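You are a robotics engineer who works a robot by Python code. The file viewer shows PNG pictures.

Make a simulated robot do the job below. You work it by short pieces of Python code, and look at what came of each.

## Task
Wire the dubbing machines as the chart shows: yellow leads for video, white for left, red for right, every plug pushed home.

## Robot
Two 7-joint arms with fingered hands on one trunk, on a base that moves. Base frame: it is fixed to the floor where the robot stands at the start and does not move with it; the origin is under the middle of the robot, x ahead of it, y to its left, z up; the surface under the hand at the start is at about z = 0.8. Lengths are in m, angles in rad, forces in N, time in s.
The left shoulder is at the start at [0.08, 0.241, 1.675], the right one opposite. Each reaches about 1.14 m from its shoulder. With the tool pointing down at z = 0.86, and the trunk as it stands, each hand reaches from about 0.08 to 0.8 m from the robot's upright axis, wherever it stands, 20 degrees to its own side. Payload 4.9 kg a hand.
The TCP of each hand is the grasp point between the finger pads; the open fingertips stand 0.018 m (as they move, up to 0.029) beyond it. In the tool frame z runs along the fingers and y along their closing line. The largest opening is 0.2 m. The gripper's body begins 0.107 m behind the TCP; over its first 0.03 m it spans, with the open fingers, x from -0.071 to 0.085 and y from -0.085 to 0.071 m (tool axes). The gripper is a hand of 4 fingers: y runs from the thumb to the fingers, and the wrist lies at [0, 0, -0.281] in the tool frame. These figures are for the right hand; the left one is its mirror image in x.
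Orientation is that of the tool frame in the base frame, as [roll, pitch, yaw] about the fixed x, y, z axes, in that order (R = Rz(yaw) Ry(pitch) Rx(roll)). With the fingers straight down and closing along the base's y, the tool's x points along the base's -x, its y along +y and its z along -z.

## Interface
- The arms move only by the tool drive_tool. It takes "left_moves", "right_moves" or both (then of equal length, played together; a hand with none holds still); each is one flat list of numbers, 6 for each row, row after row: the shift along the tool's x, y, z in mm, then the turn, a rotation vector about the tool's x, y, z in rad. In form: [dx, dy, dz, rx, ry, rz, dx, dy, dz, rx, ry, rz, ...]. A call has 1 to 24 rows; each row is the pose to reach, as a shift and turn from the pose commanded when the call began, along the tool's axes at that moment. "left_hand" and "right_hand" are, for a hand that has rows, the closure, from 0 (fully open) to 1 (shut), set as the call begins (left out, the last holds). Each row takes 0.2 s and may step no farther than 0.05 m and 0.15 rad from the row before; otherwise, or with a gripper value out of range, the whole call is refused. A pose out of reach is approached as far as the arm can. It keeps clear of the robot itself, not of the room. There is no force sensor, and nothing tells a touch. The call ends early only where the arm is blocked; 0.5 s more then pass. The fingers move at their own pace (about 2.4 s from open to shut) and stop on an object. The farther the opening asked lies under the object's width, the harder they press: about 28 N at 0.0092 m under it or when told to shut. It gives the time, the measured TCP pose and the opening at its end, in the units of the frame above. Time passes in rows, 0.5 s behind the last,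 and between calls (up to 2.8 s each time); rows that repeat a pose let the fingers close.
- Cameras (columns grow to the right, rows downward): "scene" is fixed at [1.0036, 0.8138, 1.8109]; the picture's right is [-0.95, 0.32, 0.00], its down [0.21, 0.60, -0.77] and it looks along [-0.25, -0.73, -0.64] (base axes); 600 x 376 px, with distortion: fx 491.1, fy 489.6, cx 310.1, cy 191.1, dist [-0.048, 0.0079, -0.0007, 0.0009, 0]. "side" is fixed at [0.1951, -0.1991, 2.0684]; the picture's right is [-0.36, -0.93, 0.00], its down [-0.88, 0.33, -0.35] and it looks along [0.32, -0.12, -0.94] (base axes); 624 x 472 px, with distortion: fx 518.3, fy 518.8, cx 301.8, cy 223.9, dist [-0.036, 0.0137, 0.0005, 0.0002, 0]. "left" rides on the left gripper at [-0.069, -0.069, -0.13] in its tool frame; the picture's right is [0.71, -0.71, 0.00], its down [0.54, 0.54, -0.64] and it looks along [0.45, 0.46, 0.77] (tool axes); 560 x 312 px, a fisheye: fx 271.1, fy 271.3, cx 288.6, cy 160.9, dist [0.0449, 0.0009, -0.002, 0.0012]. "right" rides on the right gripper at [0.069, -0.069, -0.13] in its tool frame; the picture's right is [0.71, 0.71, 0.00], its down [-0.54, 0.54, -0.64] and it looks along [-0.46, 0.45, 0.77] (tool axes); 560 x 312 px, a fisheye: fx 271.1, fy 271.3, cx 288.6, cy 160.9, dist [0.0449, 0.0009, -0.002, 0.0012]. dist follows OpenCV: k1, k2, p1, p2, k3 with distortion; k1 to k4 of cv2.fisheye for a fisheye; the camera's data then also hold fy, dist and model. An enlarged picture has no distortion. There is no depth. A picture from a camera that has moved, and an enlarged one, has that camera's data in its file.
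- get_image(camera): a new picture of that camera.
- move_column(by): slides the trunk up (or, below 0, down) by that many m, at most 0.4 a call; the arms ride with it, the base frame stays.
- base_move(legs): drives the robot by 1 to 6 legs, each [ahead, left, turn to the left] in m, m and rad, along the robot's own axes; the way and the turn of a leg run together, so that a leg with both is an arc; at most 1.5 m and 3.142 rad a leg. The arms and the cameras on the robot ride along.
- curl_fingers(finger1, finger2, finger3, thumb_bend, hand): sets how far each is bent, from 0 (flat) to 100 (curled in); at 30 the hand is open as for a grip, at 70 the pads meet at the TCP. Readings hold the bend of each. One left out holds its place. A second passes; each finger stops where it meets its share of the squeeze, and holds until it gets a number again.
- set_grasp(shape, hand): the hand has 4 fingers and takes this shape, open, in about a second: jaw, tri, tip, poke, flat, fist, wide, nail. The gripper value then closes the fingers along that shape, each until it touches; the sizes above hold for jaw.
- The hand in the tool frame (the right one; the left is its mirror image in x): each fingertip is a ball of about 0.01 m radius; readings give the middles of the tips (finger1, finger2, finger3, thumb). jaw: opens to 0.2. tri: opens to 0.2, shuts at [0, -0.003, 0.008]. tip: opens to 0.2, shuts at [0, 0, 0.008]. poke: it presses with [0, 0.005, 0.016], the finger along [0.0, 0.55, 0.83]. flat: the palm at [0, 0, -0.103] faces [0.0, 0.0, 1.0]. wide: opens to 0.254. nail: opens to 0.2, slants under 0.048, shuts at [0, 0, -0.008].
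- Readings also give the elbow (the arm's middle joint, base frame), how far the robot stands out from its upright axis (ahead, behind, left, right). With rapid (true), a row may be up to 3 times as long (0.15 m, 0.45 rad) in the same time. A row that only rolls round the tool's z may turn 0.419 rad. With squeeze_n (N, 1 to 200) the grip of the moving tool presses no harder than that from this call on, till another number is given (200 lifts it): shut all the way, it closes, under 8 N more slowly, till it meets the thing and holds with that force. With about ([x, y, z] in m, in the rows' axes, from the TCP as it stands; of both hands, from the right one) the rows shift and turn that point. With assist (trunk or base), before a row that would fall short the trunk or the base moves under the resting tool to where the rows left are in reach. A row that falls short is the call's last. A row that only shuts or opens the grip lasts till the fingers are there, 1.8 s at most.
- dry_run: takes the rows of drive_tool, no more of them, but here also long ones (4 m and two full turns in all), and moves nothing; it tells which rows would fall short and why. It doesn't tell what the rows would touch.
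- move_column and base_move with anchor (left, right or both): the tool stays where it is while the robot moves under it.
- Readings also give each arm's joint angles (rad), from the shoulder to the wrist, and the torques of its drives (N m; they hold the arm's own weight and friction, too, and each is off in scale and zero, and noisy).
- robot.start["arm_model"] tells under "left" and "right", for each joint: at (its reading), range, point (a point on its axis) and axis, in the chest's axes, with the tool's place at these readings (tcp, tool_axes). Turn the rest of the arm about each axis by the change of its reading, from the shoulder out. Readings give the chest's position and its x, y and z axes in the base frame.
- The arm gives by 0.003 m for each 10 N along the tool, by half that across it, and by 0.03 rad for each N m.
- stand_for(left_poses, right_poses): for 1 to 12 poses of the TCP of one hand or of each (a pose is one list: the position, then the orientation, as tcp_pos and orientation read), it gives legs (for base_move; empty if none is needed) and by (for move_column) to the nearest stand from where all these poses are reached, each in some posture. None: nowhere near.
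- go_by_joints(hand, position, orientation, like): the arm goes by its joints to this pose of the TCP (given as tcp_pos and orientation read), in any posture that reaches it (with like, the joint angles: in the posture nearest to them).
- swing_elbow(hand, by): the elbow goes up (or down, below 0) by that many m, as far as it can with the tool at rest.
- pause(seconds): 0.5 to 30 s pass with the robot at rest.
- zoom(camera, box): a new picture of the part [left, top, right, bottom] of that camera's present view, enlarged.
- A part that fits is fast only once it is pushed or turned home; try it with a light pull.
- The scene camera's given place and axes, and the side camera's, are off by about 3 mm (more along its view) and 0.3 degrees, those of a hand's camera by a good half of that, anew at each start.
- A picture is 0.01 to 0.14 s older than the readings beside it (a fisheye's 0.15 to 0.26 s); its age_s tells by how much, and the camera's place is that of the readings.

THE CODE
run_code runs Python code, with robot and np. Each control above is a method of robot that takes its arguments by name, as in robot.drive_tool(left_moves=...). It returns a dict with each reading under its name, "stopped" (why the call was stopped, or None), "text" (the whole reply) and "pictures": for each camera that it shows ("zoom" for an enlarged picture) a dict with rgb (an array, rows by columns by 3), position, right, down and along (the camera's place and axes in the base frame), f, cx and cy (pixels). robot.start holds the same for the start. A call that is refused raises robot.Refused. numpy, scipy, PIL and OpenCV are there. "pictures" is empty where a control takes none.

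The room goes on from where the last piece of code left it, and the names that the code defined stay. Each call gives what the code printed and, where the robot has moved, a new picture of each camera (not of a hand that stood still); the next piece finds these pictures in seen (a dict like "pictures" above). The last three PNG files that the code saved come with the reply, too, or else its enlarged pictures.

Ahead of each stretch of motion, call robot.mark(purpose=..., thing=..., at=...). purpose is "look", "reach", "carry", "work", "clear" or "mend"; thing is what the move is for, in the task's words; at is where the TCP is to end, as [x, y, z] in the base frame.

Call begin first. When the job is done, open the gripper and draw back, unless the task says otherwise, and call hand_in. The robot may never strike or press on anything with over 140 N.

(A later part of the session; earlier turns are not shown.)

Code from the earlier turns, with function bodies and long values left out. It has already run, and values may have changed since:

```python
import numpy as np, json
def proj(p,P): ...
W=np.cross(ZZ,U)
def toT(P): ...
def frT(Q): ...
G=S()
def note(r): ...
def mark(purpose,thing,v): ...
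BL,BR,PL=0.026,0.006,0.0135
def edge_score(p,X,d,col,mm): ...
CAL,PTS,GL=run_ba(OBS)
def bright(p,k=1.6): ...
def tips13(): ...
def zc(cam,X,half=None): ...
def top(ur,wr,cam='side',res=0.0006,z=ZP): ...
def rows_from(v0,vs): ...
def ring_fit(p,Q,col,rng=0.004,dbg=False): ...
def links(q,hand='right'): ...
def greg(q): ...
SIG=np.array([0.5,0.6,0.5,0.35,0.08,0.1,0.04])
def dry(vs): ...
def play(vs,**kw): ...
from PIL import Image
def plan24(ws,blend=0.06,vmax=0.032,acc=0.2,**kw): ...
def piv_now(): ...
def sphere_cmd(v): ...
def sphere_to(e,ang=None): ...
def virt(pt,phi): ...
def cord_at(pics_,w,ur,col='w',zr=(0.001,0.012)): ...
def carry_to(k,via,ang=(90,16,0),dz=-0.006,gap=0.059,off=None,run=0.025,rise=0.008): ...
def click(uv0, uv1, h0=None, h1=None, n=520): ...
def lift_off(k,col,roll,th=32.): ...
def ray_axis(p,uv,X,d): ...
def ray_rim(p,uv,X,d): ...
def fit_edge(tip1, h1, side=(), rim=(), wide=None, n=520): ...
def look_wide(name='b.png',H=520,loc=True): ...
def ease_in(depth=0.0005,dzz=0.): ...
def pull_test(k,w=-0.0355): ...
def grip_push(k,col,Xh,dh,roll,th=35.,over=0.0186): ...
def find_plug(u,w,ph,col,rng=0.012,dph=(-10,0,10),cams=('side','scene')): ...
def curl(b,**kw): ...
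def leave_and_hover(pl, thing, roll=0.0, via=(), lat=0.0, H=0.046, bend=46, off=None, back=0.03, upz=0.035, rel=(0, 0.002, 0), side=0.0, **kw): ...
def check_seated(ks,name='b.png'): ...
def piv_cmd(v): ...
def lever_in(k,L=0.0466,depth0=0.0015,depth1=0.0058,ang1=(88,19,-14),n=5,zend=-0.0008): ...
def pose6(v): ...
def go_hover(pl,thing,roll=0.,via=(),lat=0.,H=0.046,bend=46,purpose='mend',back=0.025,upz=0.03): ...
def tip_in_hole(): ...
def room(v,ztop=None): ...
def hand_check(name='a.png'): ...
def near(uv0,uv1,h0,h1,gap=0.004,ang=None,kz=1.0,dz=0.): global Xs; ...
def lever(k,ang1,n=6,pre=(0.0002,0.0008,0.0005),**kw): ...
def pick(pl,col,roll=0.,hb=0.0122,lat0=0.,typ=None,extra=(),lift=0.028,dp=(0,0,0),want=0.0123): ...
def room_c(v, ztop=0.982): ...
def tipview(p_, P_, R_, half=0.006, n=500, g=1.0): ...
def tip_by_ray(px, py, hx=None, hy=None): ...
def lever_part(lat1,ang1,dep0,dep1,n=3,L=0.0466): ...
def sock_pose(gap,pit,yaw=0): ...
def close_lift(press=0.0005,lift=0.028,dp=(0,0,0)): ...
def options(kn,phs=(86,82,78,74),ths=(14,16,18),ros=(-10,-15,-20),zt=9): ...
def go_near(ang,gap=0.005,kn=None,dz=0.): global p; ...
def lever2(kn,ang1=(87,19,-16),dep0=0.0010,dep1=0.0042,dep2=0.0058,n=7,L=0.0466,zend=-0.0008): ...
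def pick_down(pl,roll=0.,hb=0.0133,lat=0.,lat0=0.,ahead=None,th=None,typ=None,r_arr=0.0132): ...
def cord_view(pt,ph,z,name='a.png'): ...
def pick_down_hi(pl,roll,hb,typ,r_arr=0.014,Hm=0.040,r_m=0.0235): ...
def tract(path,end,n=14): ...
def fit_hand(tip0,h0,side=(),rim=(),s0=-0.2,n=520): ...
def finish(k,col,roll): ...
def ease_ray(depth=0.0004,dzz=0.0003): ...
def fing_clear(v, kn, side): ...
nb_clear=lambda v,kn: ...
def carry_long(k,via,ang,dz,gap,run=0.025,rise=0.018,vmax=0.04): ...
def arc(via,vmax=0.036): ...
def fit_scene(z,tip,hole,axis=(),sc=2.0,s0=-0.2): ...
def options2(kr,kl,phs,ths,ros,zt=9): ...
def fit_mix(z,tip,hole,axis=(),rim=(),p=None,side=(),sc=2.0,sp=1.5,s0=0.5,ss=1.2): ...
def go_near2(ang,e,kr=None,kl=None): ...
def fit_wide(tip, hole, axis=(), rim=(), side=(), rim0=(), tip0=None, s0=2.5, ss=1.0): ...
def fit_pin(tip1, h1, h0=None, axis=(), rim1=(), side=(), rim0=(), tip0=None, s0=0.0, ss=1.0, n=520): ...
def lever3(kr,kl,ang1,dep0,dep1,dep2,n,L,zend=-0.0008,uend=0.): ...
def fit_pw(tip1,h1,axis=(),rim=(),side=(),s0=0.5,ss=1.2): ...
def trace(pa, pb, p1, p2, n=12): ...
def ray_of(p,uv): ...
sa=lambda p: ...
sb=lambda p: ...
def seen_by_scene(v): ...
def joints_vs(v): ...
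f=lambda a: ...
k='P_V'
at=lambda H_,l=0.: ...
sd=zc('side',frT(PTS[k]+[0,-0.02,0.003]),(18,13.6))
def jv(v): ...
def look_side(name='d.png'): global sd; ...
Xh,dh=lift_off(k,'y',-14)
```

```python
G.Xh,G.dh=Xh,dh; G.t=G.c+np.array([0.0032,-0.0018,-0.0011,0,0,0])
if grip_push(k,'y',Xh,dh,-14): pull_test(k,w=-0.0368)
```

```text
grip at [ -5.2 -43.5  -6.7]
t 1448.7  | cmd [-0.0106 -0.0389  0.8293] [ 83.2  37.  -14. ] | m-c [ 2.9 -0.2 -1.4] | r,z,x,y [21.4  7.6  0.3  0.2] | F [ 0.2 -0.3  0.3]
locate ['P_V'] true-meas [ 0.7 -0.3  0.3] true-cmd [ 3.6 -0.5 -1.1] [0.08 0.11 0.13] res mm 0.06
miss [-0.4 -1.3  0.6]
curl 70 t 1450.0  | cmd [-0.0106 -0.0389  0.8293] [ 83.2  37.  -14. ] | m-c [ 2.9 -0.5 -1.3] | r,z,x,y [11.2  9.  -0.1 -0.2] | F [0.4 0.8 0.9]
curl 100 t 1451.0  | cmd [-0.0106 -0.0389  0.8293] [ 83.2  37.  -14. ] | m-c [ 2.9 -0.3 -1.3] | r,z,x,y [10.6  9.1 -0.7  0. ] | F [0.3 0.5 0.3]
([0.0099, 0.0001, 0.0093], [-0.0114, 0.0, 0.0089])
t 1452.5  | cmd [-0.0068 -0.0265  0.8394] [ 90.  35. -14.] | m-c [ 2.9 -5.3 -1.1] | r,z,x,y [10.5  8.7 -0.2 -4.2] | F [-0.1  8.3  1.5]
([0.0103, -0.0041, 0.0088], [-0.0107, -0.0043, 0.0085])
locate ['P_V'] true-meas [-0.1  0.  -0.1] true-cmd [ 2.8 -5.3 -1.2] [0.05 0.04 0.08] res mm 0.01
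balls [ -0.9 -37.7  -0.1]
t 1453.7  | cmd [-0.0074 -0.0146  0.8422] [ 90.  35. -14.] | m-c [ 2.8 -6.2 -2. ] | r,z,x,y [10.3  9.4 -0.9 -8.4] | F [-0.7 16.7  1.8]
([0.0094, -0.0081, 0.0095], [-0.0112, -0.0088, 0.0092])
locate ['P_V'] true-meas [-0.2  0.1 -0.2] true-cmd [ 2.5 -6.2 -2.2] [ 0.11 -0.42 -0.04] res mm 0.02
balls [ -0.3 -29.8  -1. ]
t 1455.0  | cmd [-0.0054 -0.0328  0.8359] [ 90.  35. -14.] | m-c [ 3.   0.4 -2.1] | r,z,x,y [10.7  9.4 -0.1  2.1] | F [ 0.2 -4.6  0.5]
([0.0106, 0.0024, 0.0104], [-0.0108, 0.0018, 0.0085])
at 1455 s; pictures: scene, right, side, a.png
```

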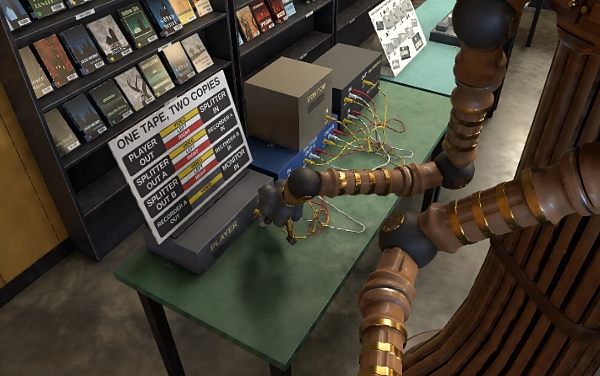

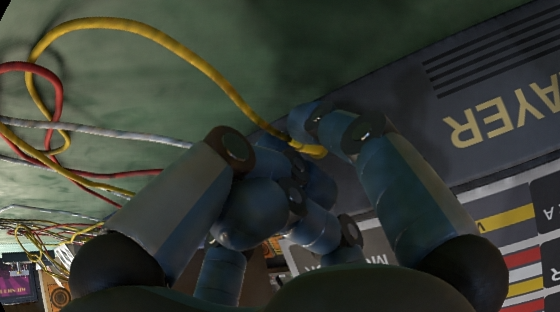

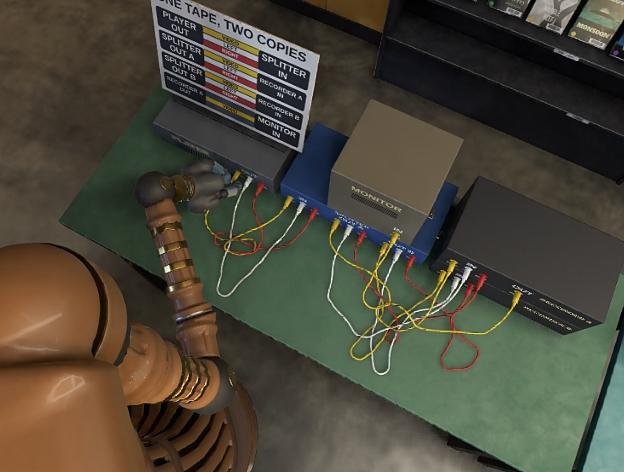

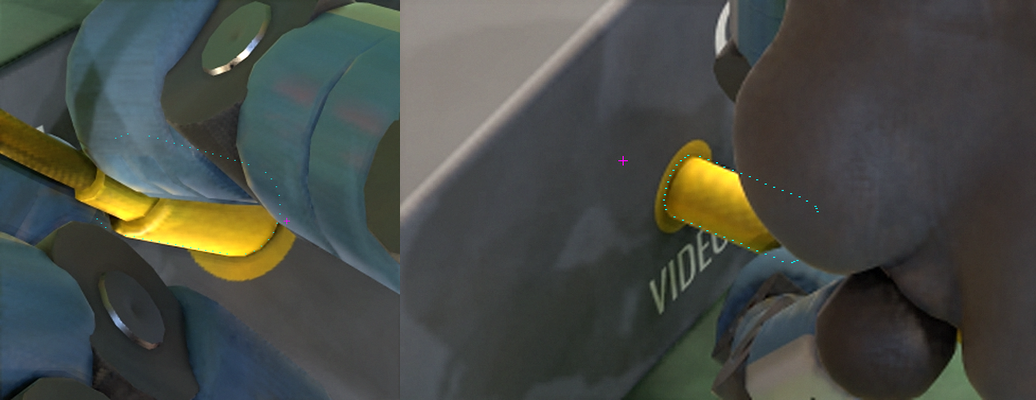

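```python
G.used.add(k)
up=G.c.copy(); up[:3]+=[0,-0.03,0.035]; fin=np.array([-0.03,-0.215,0.96,92,10,-4.])
mark('clear',G.thing,fin)
v=G.c.copy(); v[:3]+=[0,0.003,0.001]; play([v],squeeze_n=4); curl(46)
vs=plan24([up,fin],blend=0.03,vmax=0.025)
if dry(vs): play(vs[:4]); play(vs[4:],squeeze_n=200)
print(len(G.used),sorted(G.used)); top((-0.3,0.95),(-0.34,0.06),cam='side',res=0.0009).save('a.png')
```

```text
t 1455.7  | cmd [-0.0054 -0.0298  0.8369] [ 90.  35. -14.] | m-c [ 3.4 -0.6 -2.4] | r,z,x,y [11.1  9.4  0.4  0.2] | F [ 0.6 -1.1  0.3]
curl 46 t 1457.0  | cmd [-0.0054 -0.0298  0.8369] [ 90.  35. -14.] | m-c [ 3.3 -1.  -2.2] | r,z,x,y [16.2  9.4 -0.5 -0. ] | F [0.2 0.2 0.1]
every row is in reach
t 1458.3  | cmd [-0.0059 -0.0564  0.8631] [ 90.   34.5 -13.8] | m-c [ 3.8 -1.1 -1. ] | r,z,x,y [22.   9.3 -0.3 -0.1] | F [ 0.5  0.4 -0.2]
t 1465.9  | cmd [-0.03  -0.215  0.96 ] [92. 10. -4.] | m-c [ 2.5 -2.4 -0.8] | r,z,x,y [69.6  8.4 -0.6 -0.4] | F [ 0.3  0.5 -2.5]
20 ['M_V', 'P_L', 'P_R', 'P_V', 'RA_L', 'RA_R', 'RA_V', 'RB_L', 'RB_R', 'RB_V', 'RO_V', 'SA_L', 'SA_R', 'SA_V', 'SB_L', 'SB_R', 'SB_V', 'SI_L', 'SI_R', 'SI_V']
at 1466 s; pictures: scene, right, side, a.png
```

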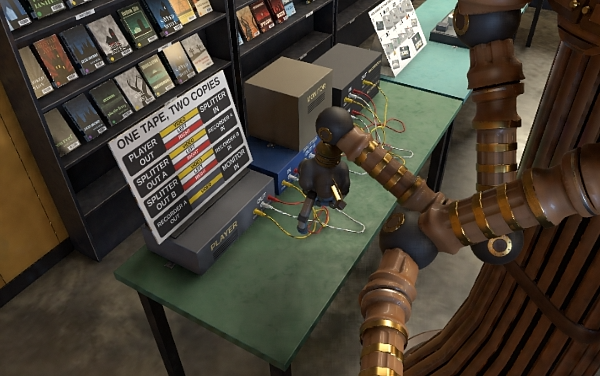

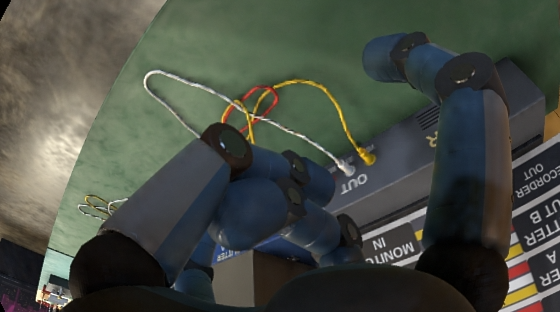

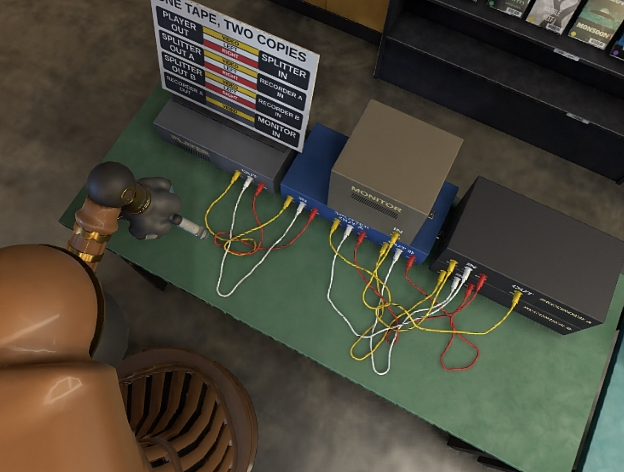

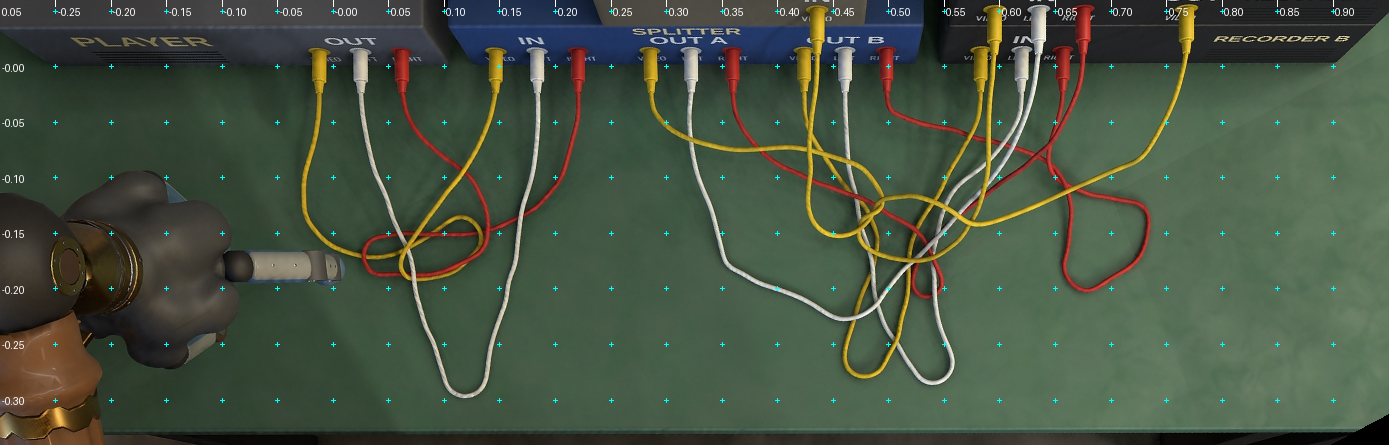

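```python
print(G.r['right_elbow'],np.round(toT(np.array(G.r['right_elbow'])),3),G.r['left_elbow'],G.r['right_joint angles'],G.r['stopped'])
groups=[['P_V','P_L','P_R'],['SI_V','SI_L','SI_R'],['SA_V','SA_L','SA_R'],['SB_V','SB_L','SB_R','M_V'],['RB_V','RB_L','RB_R','RA_V','RA_L','RA_R'],['RO_V']]
ims=[];ims2=[]
for g in groups:
    S=frT(np.mean([PTS[q] for q in g],0)); z=zc('side',S-W*0.012,(27,20.4)); ims.append(Image.fromarray(bright(z,1.5)['rgb']).resize((600,454),Image.LANCZOS))
    z=zc('scene',S-W*0.012,(30,18.8)); ims2.append(Image.fromarray(bright(z,1.5)['rgb']).resize((600,376),Image.LANCZOS))
for L_,n_,h_ in ((ims,'a.png',454),(ims2,'b.png',376)):
    M=Image.new('RGB',(1800,2*h_))
    for i,im in enumerate(L_): M.paste(im,(600*(i%3),h_*(i//3)))
    M.save(n_)
Image.fromarray(robot.zoom(camera='side',box=[140,0,340,160])['pictures']['zoom']['rgb']).resize((900,720),Image.LANCZOS).save('c.png')
```

```text
[0.4027, 0.2543, 1.0777] [-0.03  -0.652  1.078] [0.6309, 0.2766, 1.1691] [1.571, -0.597, -1.086, 2.454, -0.658, -1.878, -0.101] None
at 1466 s; pictures: a.png, b.png, c.png
```

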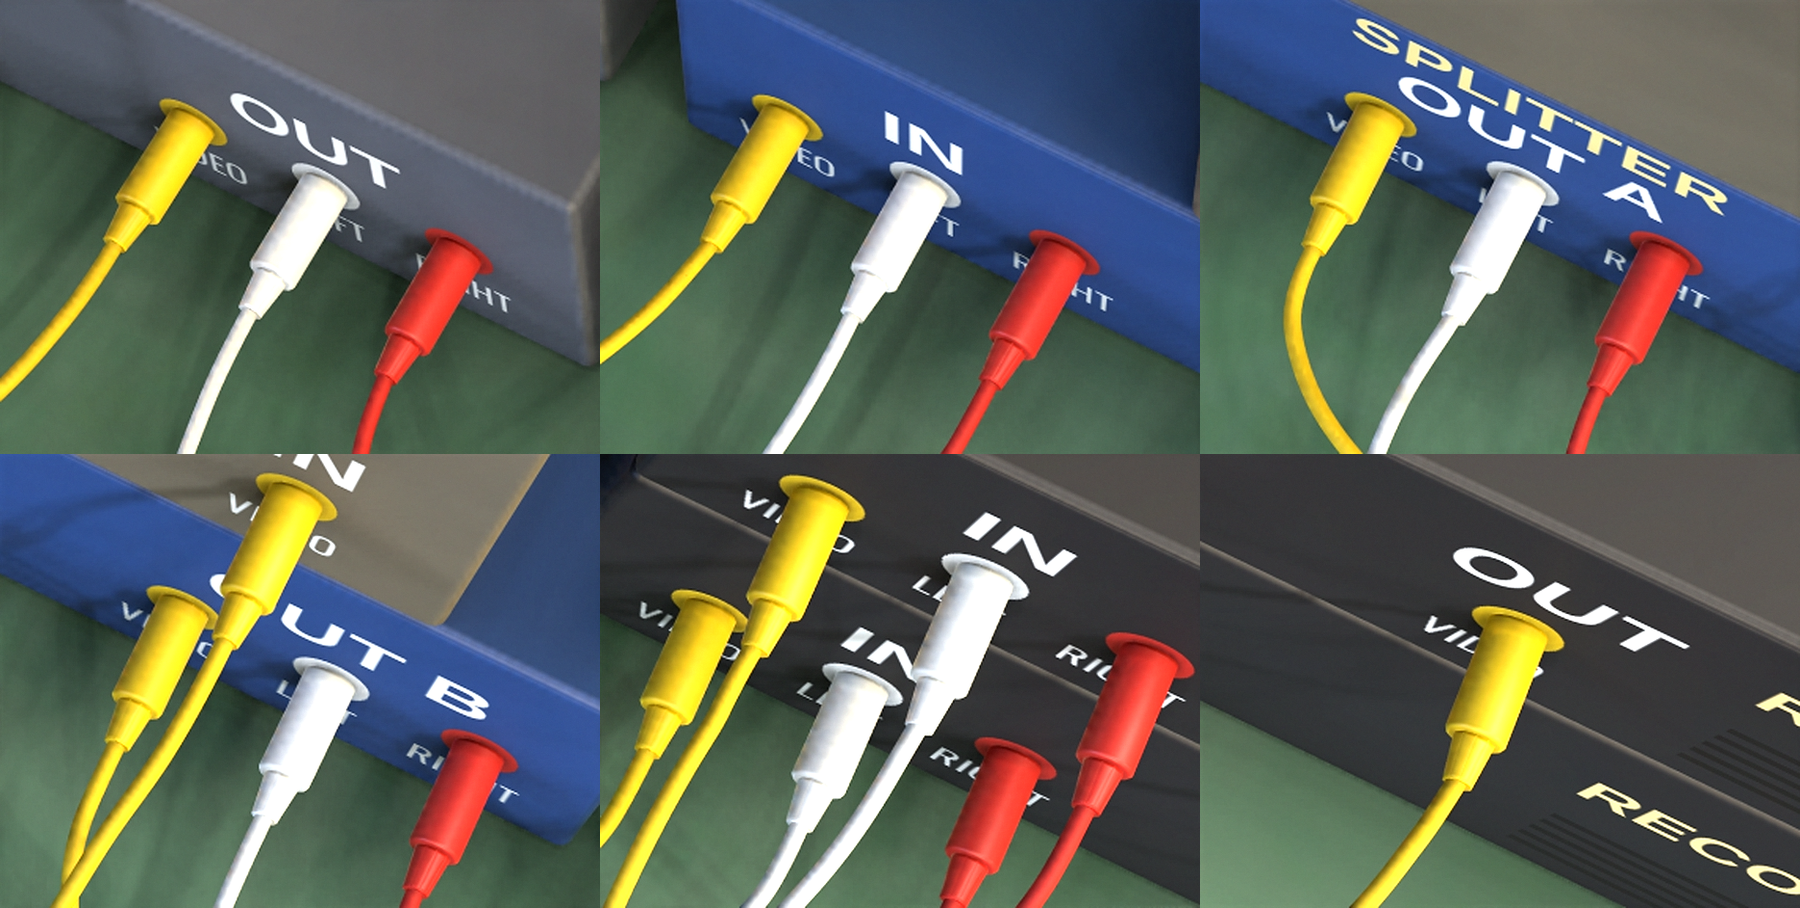

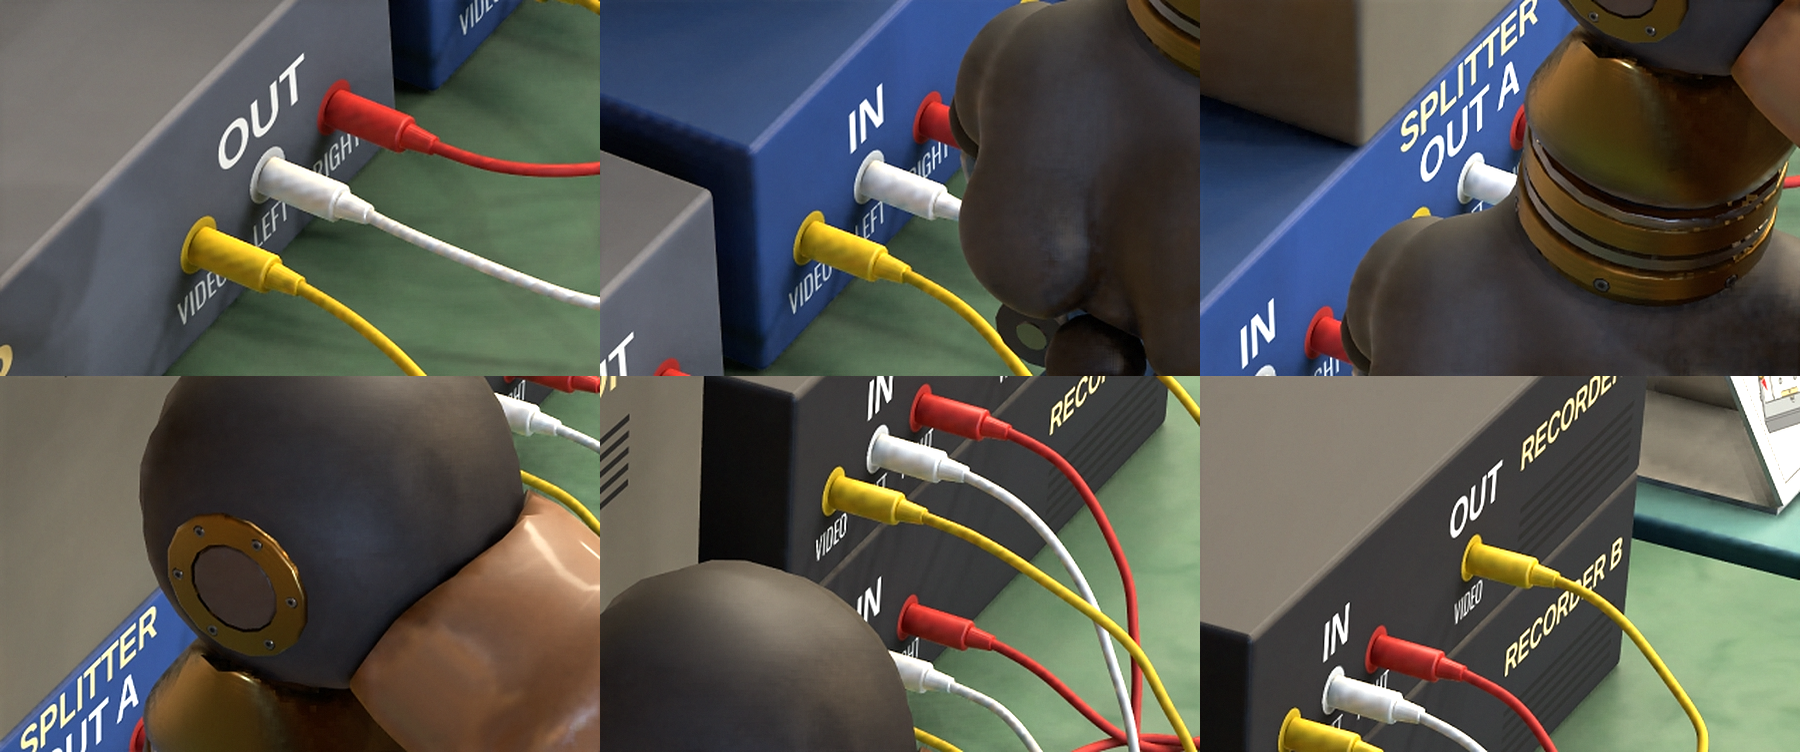

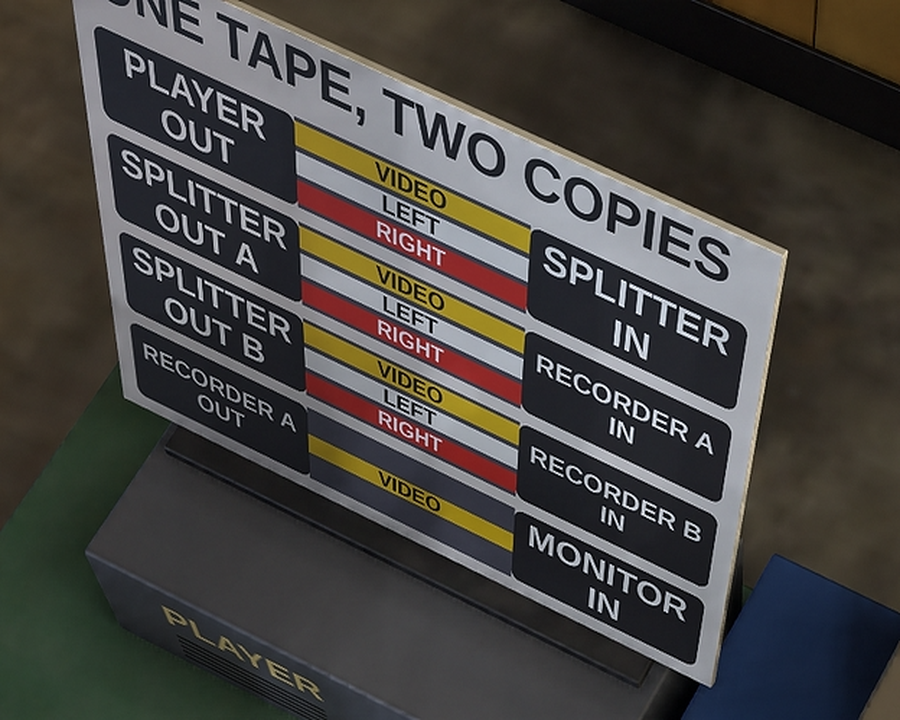

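```python
out=[]
for q in sorted(G.used):
    S=frT(PTS[q]); z=zc('side',S-W*0.014,(12,9.1)); col={'V':'y','L':'w','R':'r'}[q[-1]]
    Qn,uv,qq=ring_fit(z,PTS[q],q[-1],rng=0.002); gs=np.arange(-0.002,0.0061,0.00025)
    sc=[edge_score(z,S-W*(BL/2+g_),W,col,0.3) for g_ in gs]; out.append((q,round(float(gs[int(np.argmax(sc))]*1000),2),round(float(max(sc)),2)))
print(out)
z=zc('side',frT([0.53,-0.14,0.83]),(95,72)); Image.fromarray(bright(z,1.5)['rgb']).resize((1400,1060),Image.LANCZOS).save('a.png')
Image.fromarray(robot.zoom(camera='scene',box=[400,160,600,300])['pictures']['zoom']['rgb']).resize((1000,700),Image.LANCZOS).save('b.png')
Image.fromarray(robot.zoom(camera='side',box=[0,230,280,472])['pictures']['zoom']['rgb']).resize((900,778),Image.LANCZOS).save('c.png')
print({q:G.r[q] for q in G.r if 'torque' in q or 'chest' in q or 'stands' in q or 'base' in q})
```

```text
[('M_V', -1.5, 0.57), ('P_L', -1.25, 0.49), ('P_R', -1.25, 0.39), ('P_V', -1.25, 0.59), ('RA_L', -1.5, 0.49), ('RA_R', -1.5, 0.46), ('RA_V', -1.5, 0.49), ('RB_L', -1.25, 0.54), ('RB_R', -1.25, 0.53), ('RB_V', -1.25, 0.51), ('RO_V', -1.5, 0.52), ('SA_L', -1.25, 0.5), ('SA_R', -1.25, 0.37), ('SA_V', -1.25, 0.26), ('SB_L', -1.25, 0.52), ('SB_R', -1.25, 0.43), ('SB_V', -1.25, 0.53), ('SI_L', -1.25, 0.54), ('SI_R', -1.25, 0.6), ('SI_V', -1.25, 0.56)]
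{'left_joint torques': [-0.63, 20.86, -11.17, 7.19, 0.16, -0.07, 0.09], 'right_joint torques': [0.66, -7.69, -5.69, 9.32, -0.01, 0.34, 0.09], 'stands out': [0.694, 0.3, 0.487, 0.405], 'chest position': [0.2912, 0.26, 1.4589], 'chest axes': [[1.0, -0.0048, -0.0032], [0.0048, 1.0, -0.0002], [0.0032, 0.0001, 1.0]]}
at 1466 s; pictures: a.png, b.png, c.png
```

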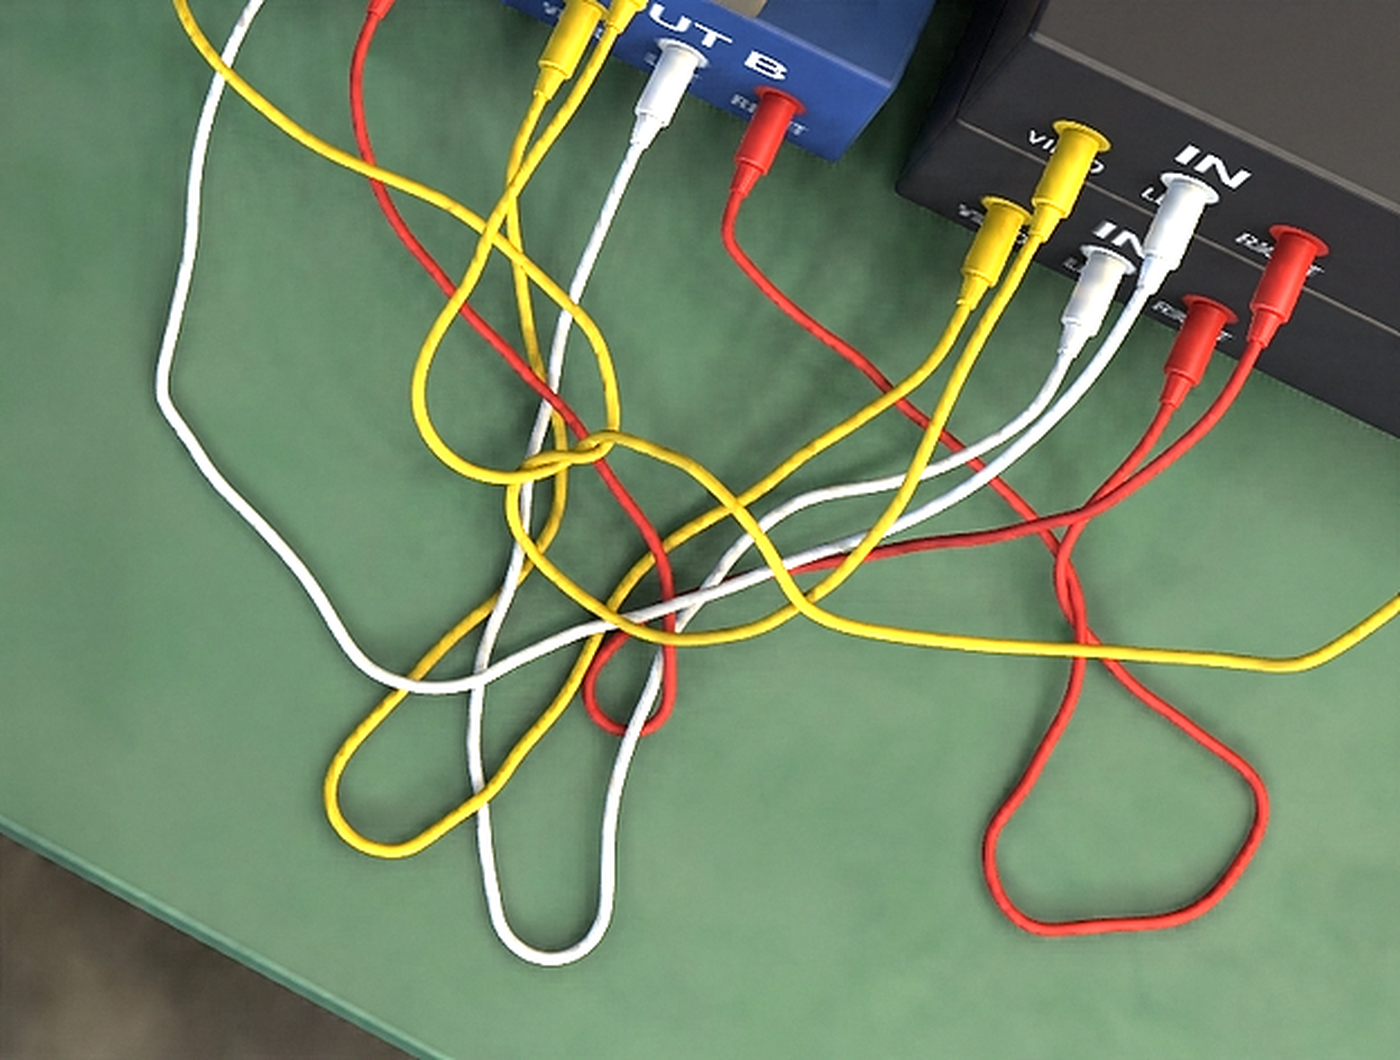

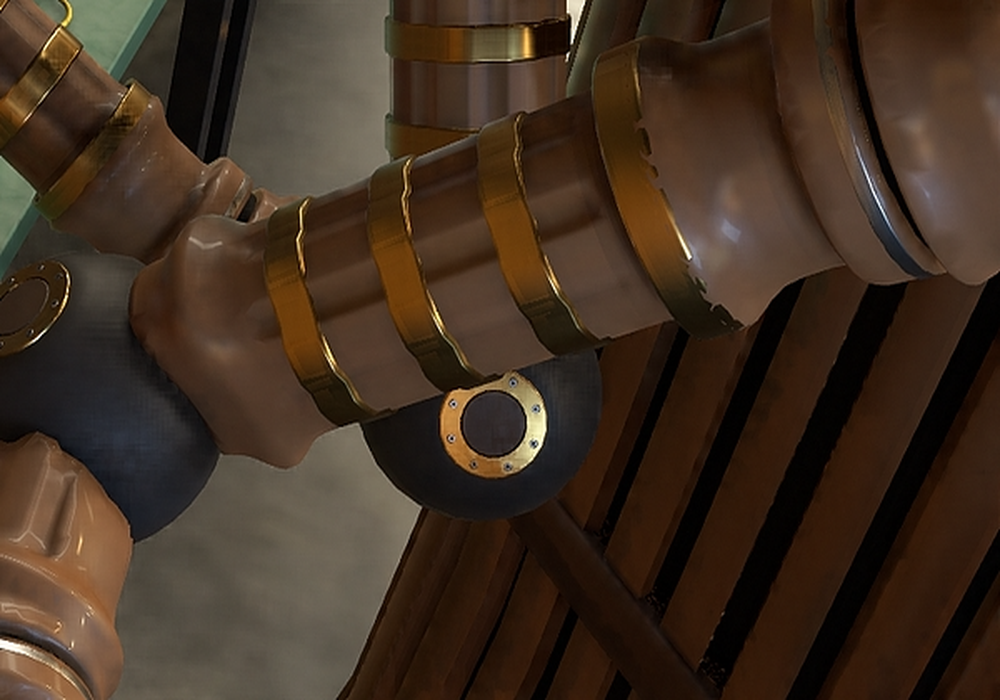

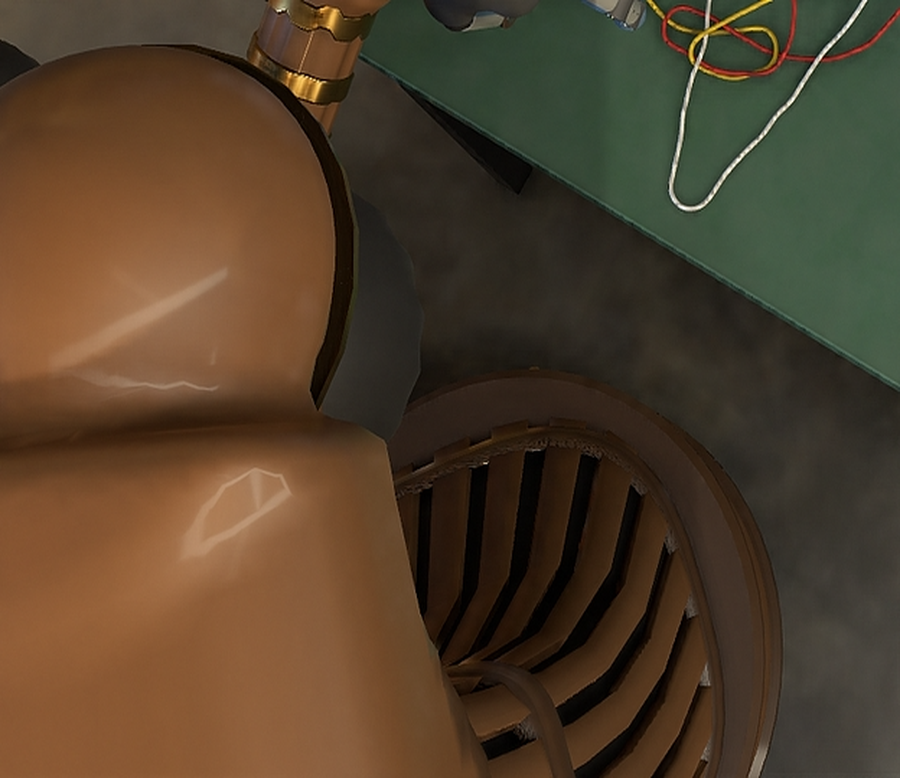

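```python
sc_=robot.get_image(camera='scene')['pictures']['scene']; ax=np.array(G.r['chest position'])
for uv in ((468,299),(484,262),(514,178),(521,150),(530,100)):
    o,r=ray_of(sc_,uv); t=((ax[:2]-o[:2])@r[:2])/(r[:2]@r[:2]); X=o+r*t; print(uv,np.round(X,3),round(np.linalg.norm(X[:2]-ax[:2]),3))
print(np.round(frT([0.05,-0.736,0]),3),proj(sc_,np.array(G.r['right_elbow'])),{q:G.r[q] for q in G.r if q.startswith('left') and ('tcp' in q or 'open' in q)})
print(G.r['text'][:1500])
Image.fromarray(robot.get_image(camera='left')['pictures']['left']['rgb']).save('a.png')
for fin in ([0.15,-0.22,0.97,92,10,0],[0.25,-0.23,0.97,92,10,0]):
    vs=plan24([np.array(fin,float)],vmax=0.03); print(robot.dry_run(right_moves=rows_from(G.c,vs))['text'][:400])
```

```text
(468, 299) [0.361 0.188 0.791] 0.1
(484, 262) [0.354 0.194 0.935] 0.091
(514, 178) [0.351 0.196 1.19 ] 0.087
(521, 150) [0.355 0.194 1.259] 0.092
(530, 100) [0.364 0.186 1.367] 0.104
[0.287 0.264 0.   ] [[495.1752 241.0256]] {'left_tcp_pos': [0.8615, 0.6235, 0.8883]}
clock: 1465.9
left_tcp_pos: [0.8615, 0.6235, 0.8883]
left_orientation: [-3.141, -0.002, 3.138]
left_width: 0.1999
left_shape: jaw
left_bend: [30.0, 30.0, 30.0, 30.0]
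left_fingertips: [[-0.1099, -0.0003, 0.0076], [0.0007, 0.1104, 0.0081], [0.1101, -0.0002, 0.0076], [-0.0001, -0.1099, 0.0075]]
left_joint angles: [-0.819, 0.888, 1.728, 1.857, -0.876, -1.632, 0.499]
left_joint torques: [-0.63, 20.86, -11.17, 7.19, 0.16, -0.07, 0.09]
left_elbow: [0.6309, 0.2766, 1.1691]
right_tcp_pos: [0.6864, -0.0732, 0.9671]
right_orientation: [2.963, 0.073, 0.76]
right_width: 0.0654
right_shape: fingers
right_bend: [46.0, 100.0, 46.0, 87.0]
right_fingertips: [[0.069, -0.0001, 0.0079], [0.0001, -0.0246, -0.0711], [-0.0702, -0.0007, 0.009], [0.0001, 0.0226, -0.0251]]
right_joint angles: [1.571, -0.597, -1.086, 2.454, -0.658, -1.878, -0.101]
right_joint torques: [0.66, -7.69, -5.69, 9.32, -0.01, 0.34, 0.09]
right_elbow: [0.4027, 0.2543, 1.0777]
right joints allow a turn about the tool's z of: [0.698, -3.142]
trunk travel left (down, up): [-0.478, 0.362]
robot x, y, heading: [0.2851, 0.2611, -0.004]
stands out: [0.694, 0.3, 0.487, 0.405]
chest position: [0.2912, 0.26, 1.4589]
chest axes: [[1.0, -0.0048, -0.0032], [0.0048, 1.0, -0.0002], [0.0032, 0.0001, 1.0]]
right hand would fall short: row 6, 7, 8, 9, 10, 11 (row 6: joint 4 at its end (1 is at the shoulder); short by 0.009 m and 0.0 rad; the last pose is in reach with the trunk moved by 0.05 m; with assist the robot looks for a place from which the rows are in reach)
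right fingertips at the last pose, as now bent (base frame): [[0.598, -0.143, 0.969], [0.522, -0.162, 1.042], [0.497, -0.238, 0.968], [
right hand would fall short: row 6, 7, 8, 9, 10, 11, 12, 13, 14 (row 6: joint 4 at its end (1 is at the shoulder); short by 0.011 m and 0.0 rad; the last pose is in reach with the trunk moved by 0.05 m; with assist the robot looks for a place from which the rows are in reach)
right fingertips at the last pose, as now bent (base frame): [[0.517, -0.201, 0.969], [0.44, -0.22, 1.042], [0.416, -0.297,
at 1466 s; pictures: scene, side, a.png
```

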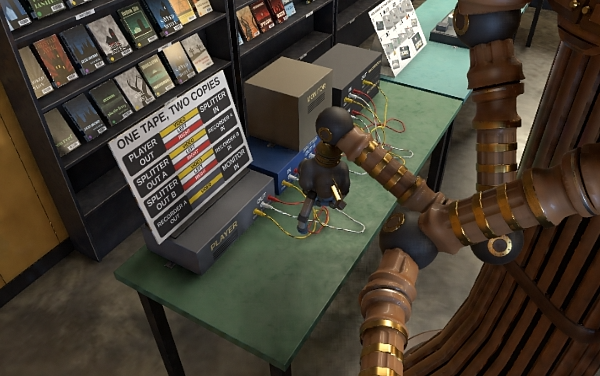

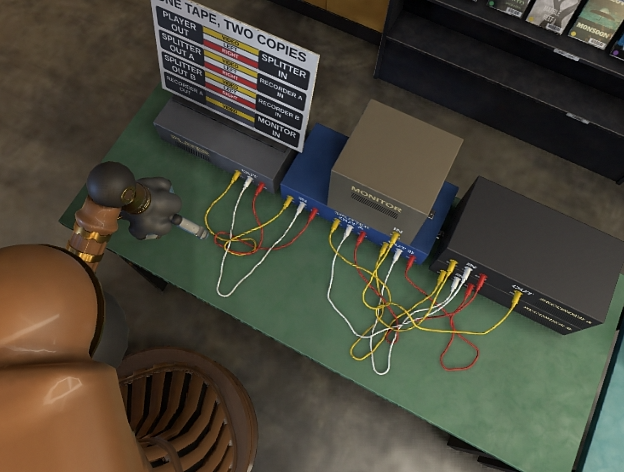

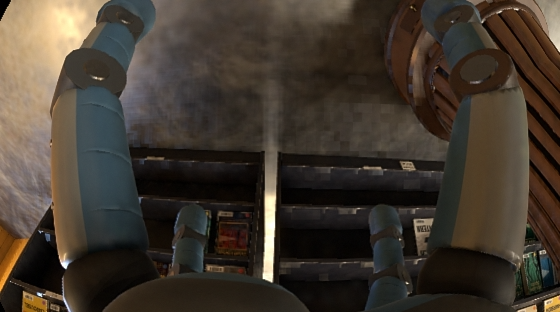

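```python
Image.new('RGB',(8,8)).save('a.png')
```

```text
at 1466 s; pictures: a.png
```

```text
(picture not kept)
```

```python
q=G.r['right_joint angles']; d=np.array(G.r['right_joint torques'])/(1+G.gx[28:])-greg(q)@G.gx[:28]; print(np.round(d,2),SIG)
pts,axs,Rs,P=links(q); J=np.cross(axs[:3],pts[3]-pts[:3]); print('as a force on the elbow',np.round(np.linalg.lstsq(J[:2],d[:2],rcond=None)[0],1)); Image.new('RGB',(8,8)).save('a.png')
```

```text
[ 0.3   2.02  0.81 -0.74  0.02 -0.09  0.01] [0.5  0.6  0.5  0.35 0.08 0.1  0.04]
as a force on the elbow [ 0.7 -3.9 -2.3]
at 1466 s; pictures: a.png
```

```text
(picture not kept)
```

```python
mark('clear','the wired dubbing machines',G.c)
r=robot.drive_tool(right_moves=[0,0,0,0,0,0]*2,right_hand=0.0,squeeze_n=200); note(r)
print(r['stopped'],r['right_width'],r['right_bend'],r['right_fingertips'])
if r['right_width']<0.19: r=robot.pause(seconds=1.0); print(r['right_width'],r['right_bend'])
top((-0.3,0.95),(-0.34,0.06),cam='side',res=0.0009).save('a.png')
```

```text
None 0.0927 [51.0, 51.0, 50.0, 52.0] [[0.0575, 0.0001, 0.0074], [-0.0005, 0.0555, 0.008], [-0.0594, -0.0001, 0.009], [-0.0001, -0.0562, 0.0082]]
0.1997 [30.0, 30.0, 30.0, 30.0]
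at 1468 s; pictures: scene, right, side, a.png
```

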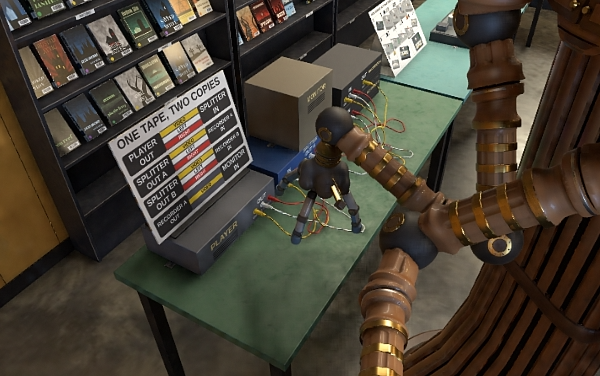

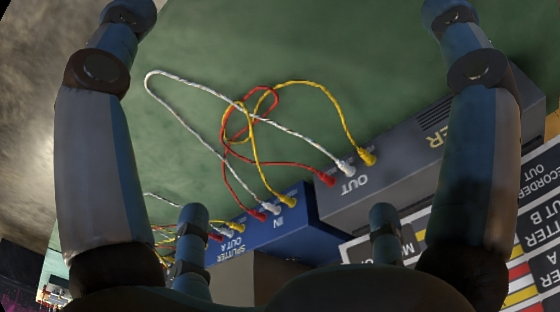

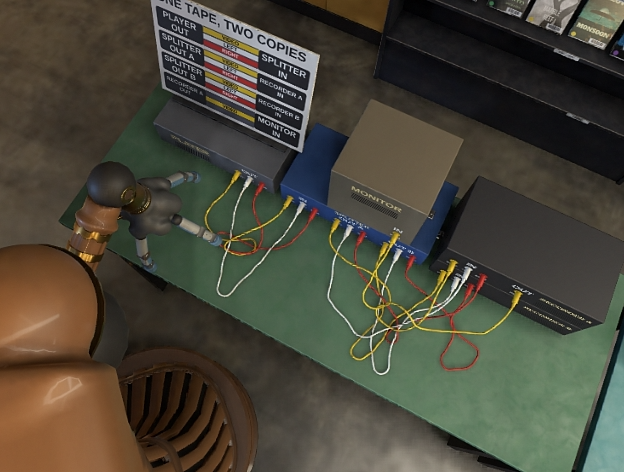

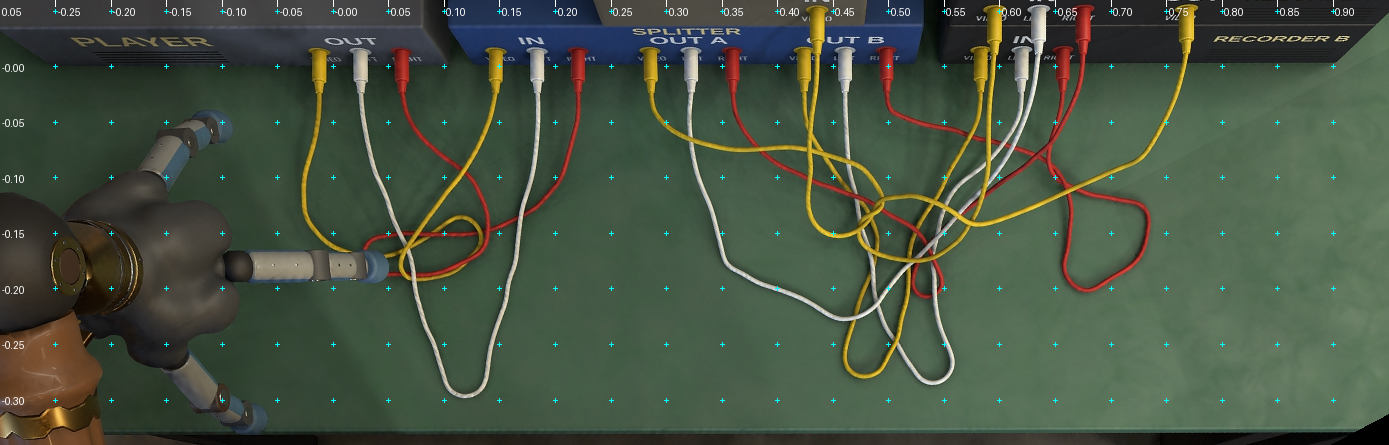

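Request:
hand_in()

```text
Handed in.
```

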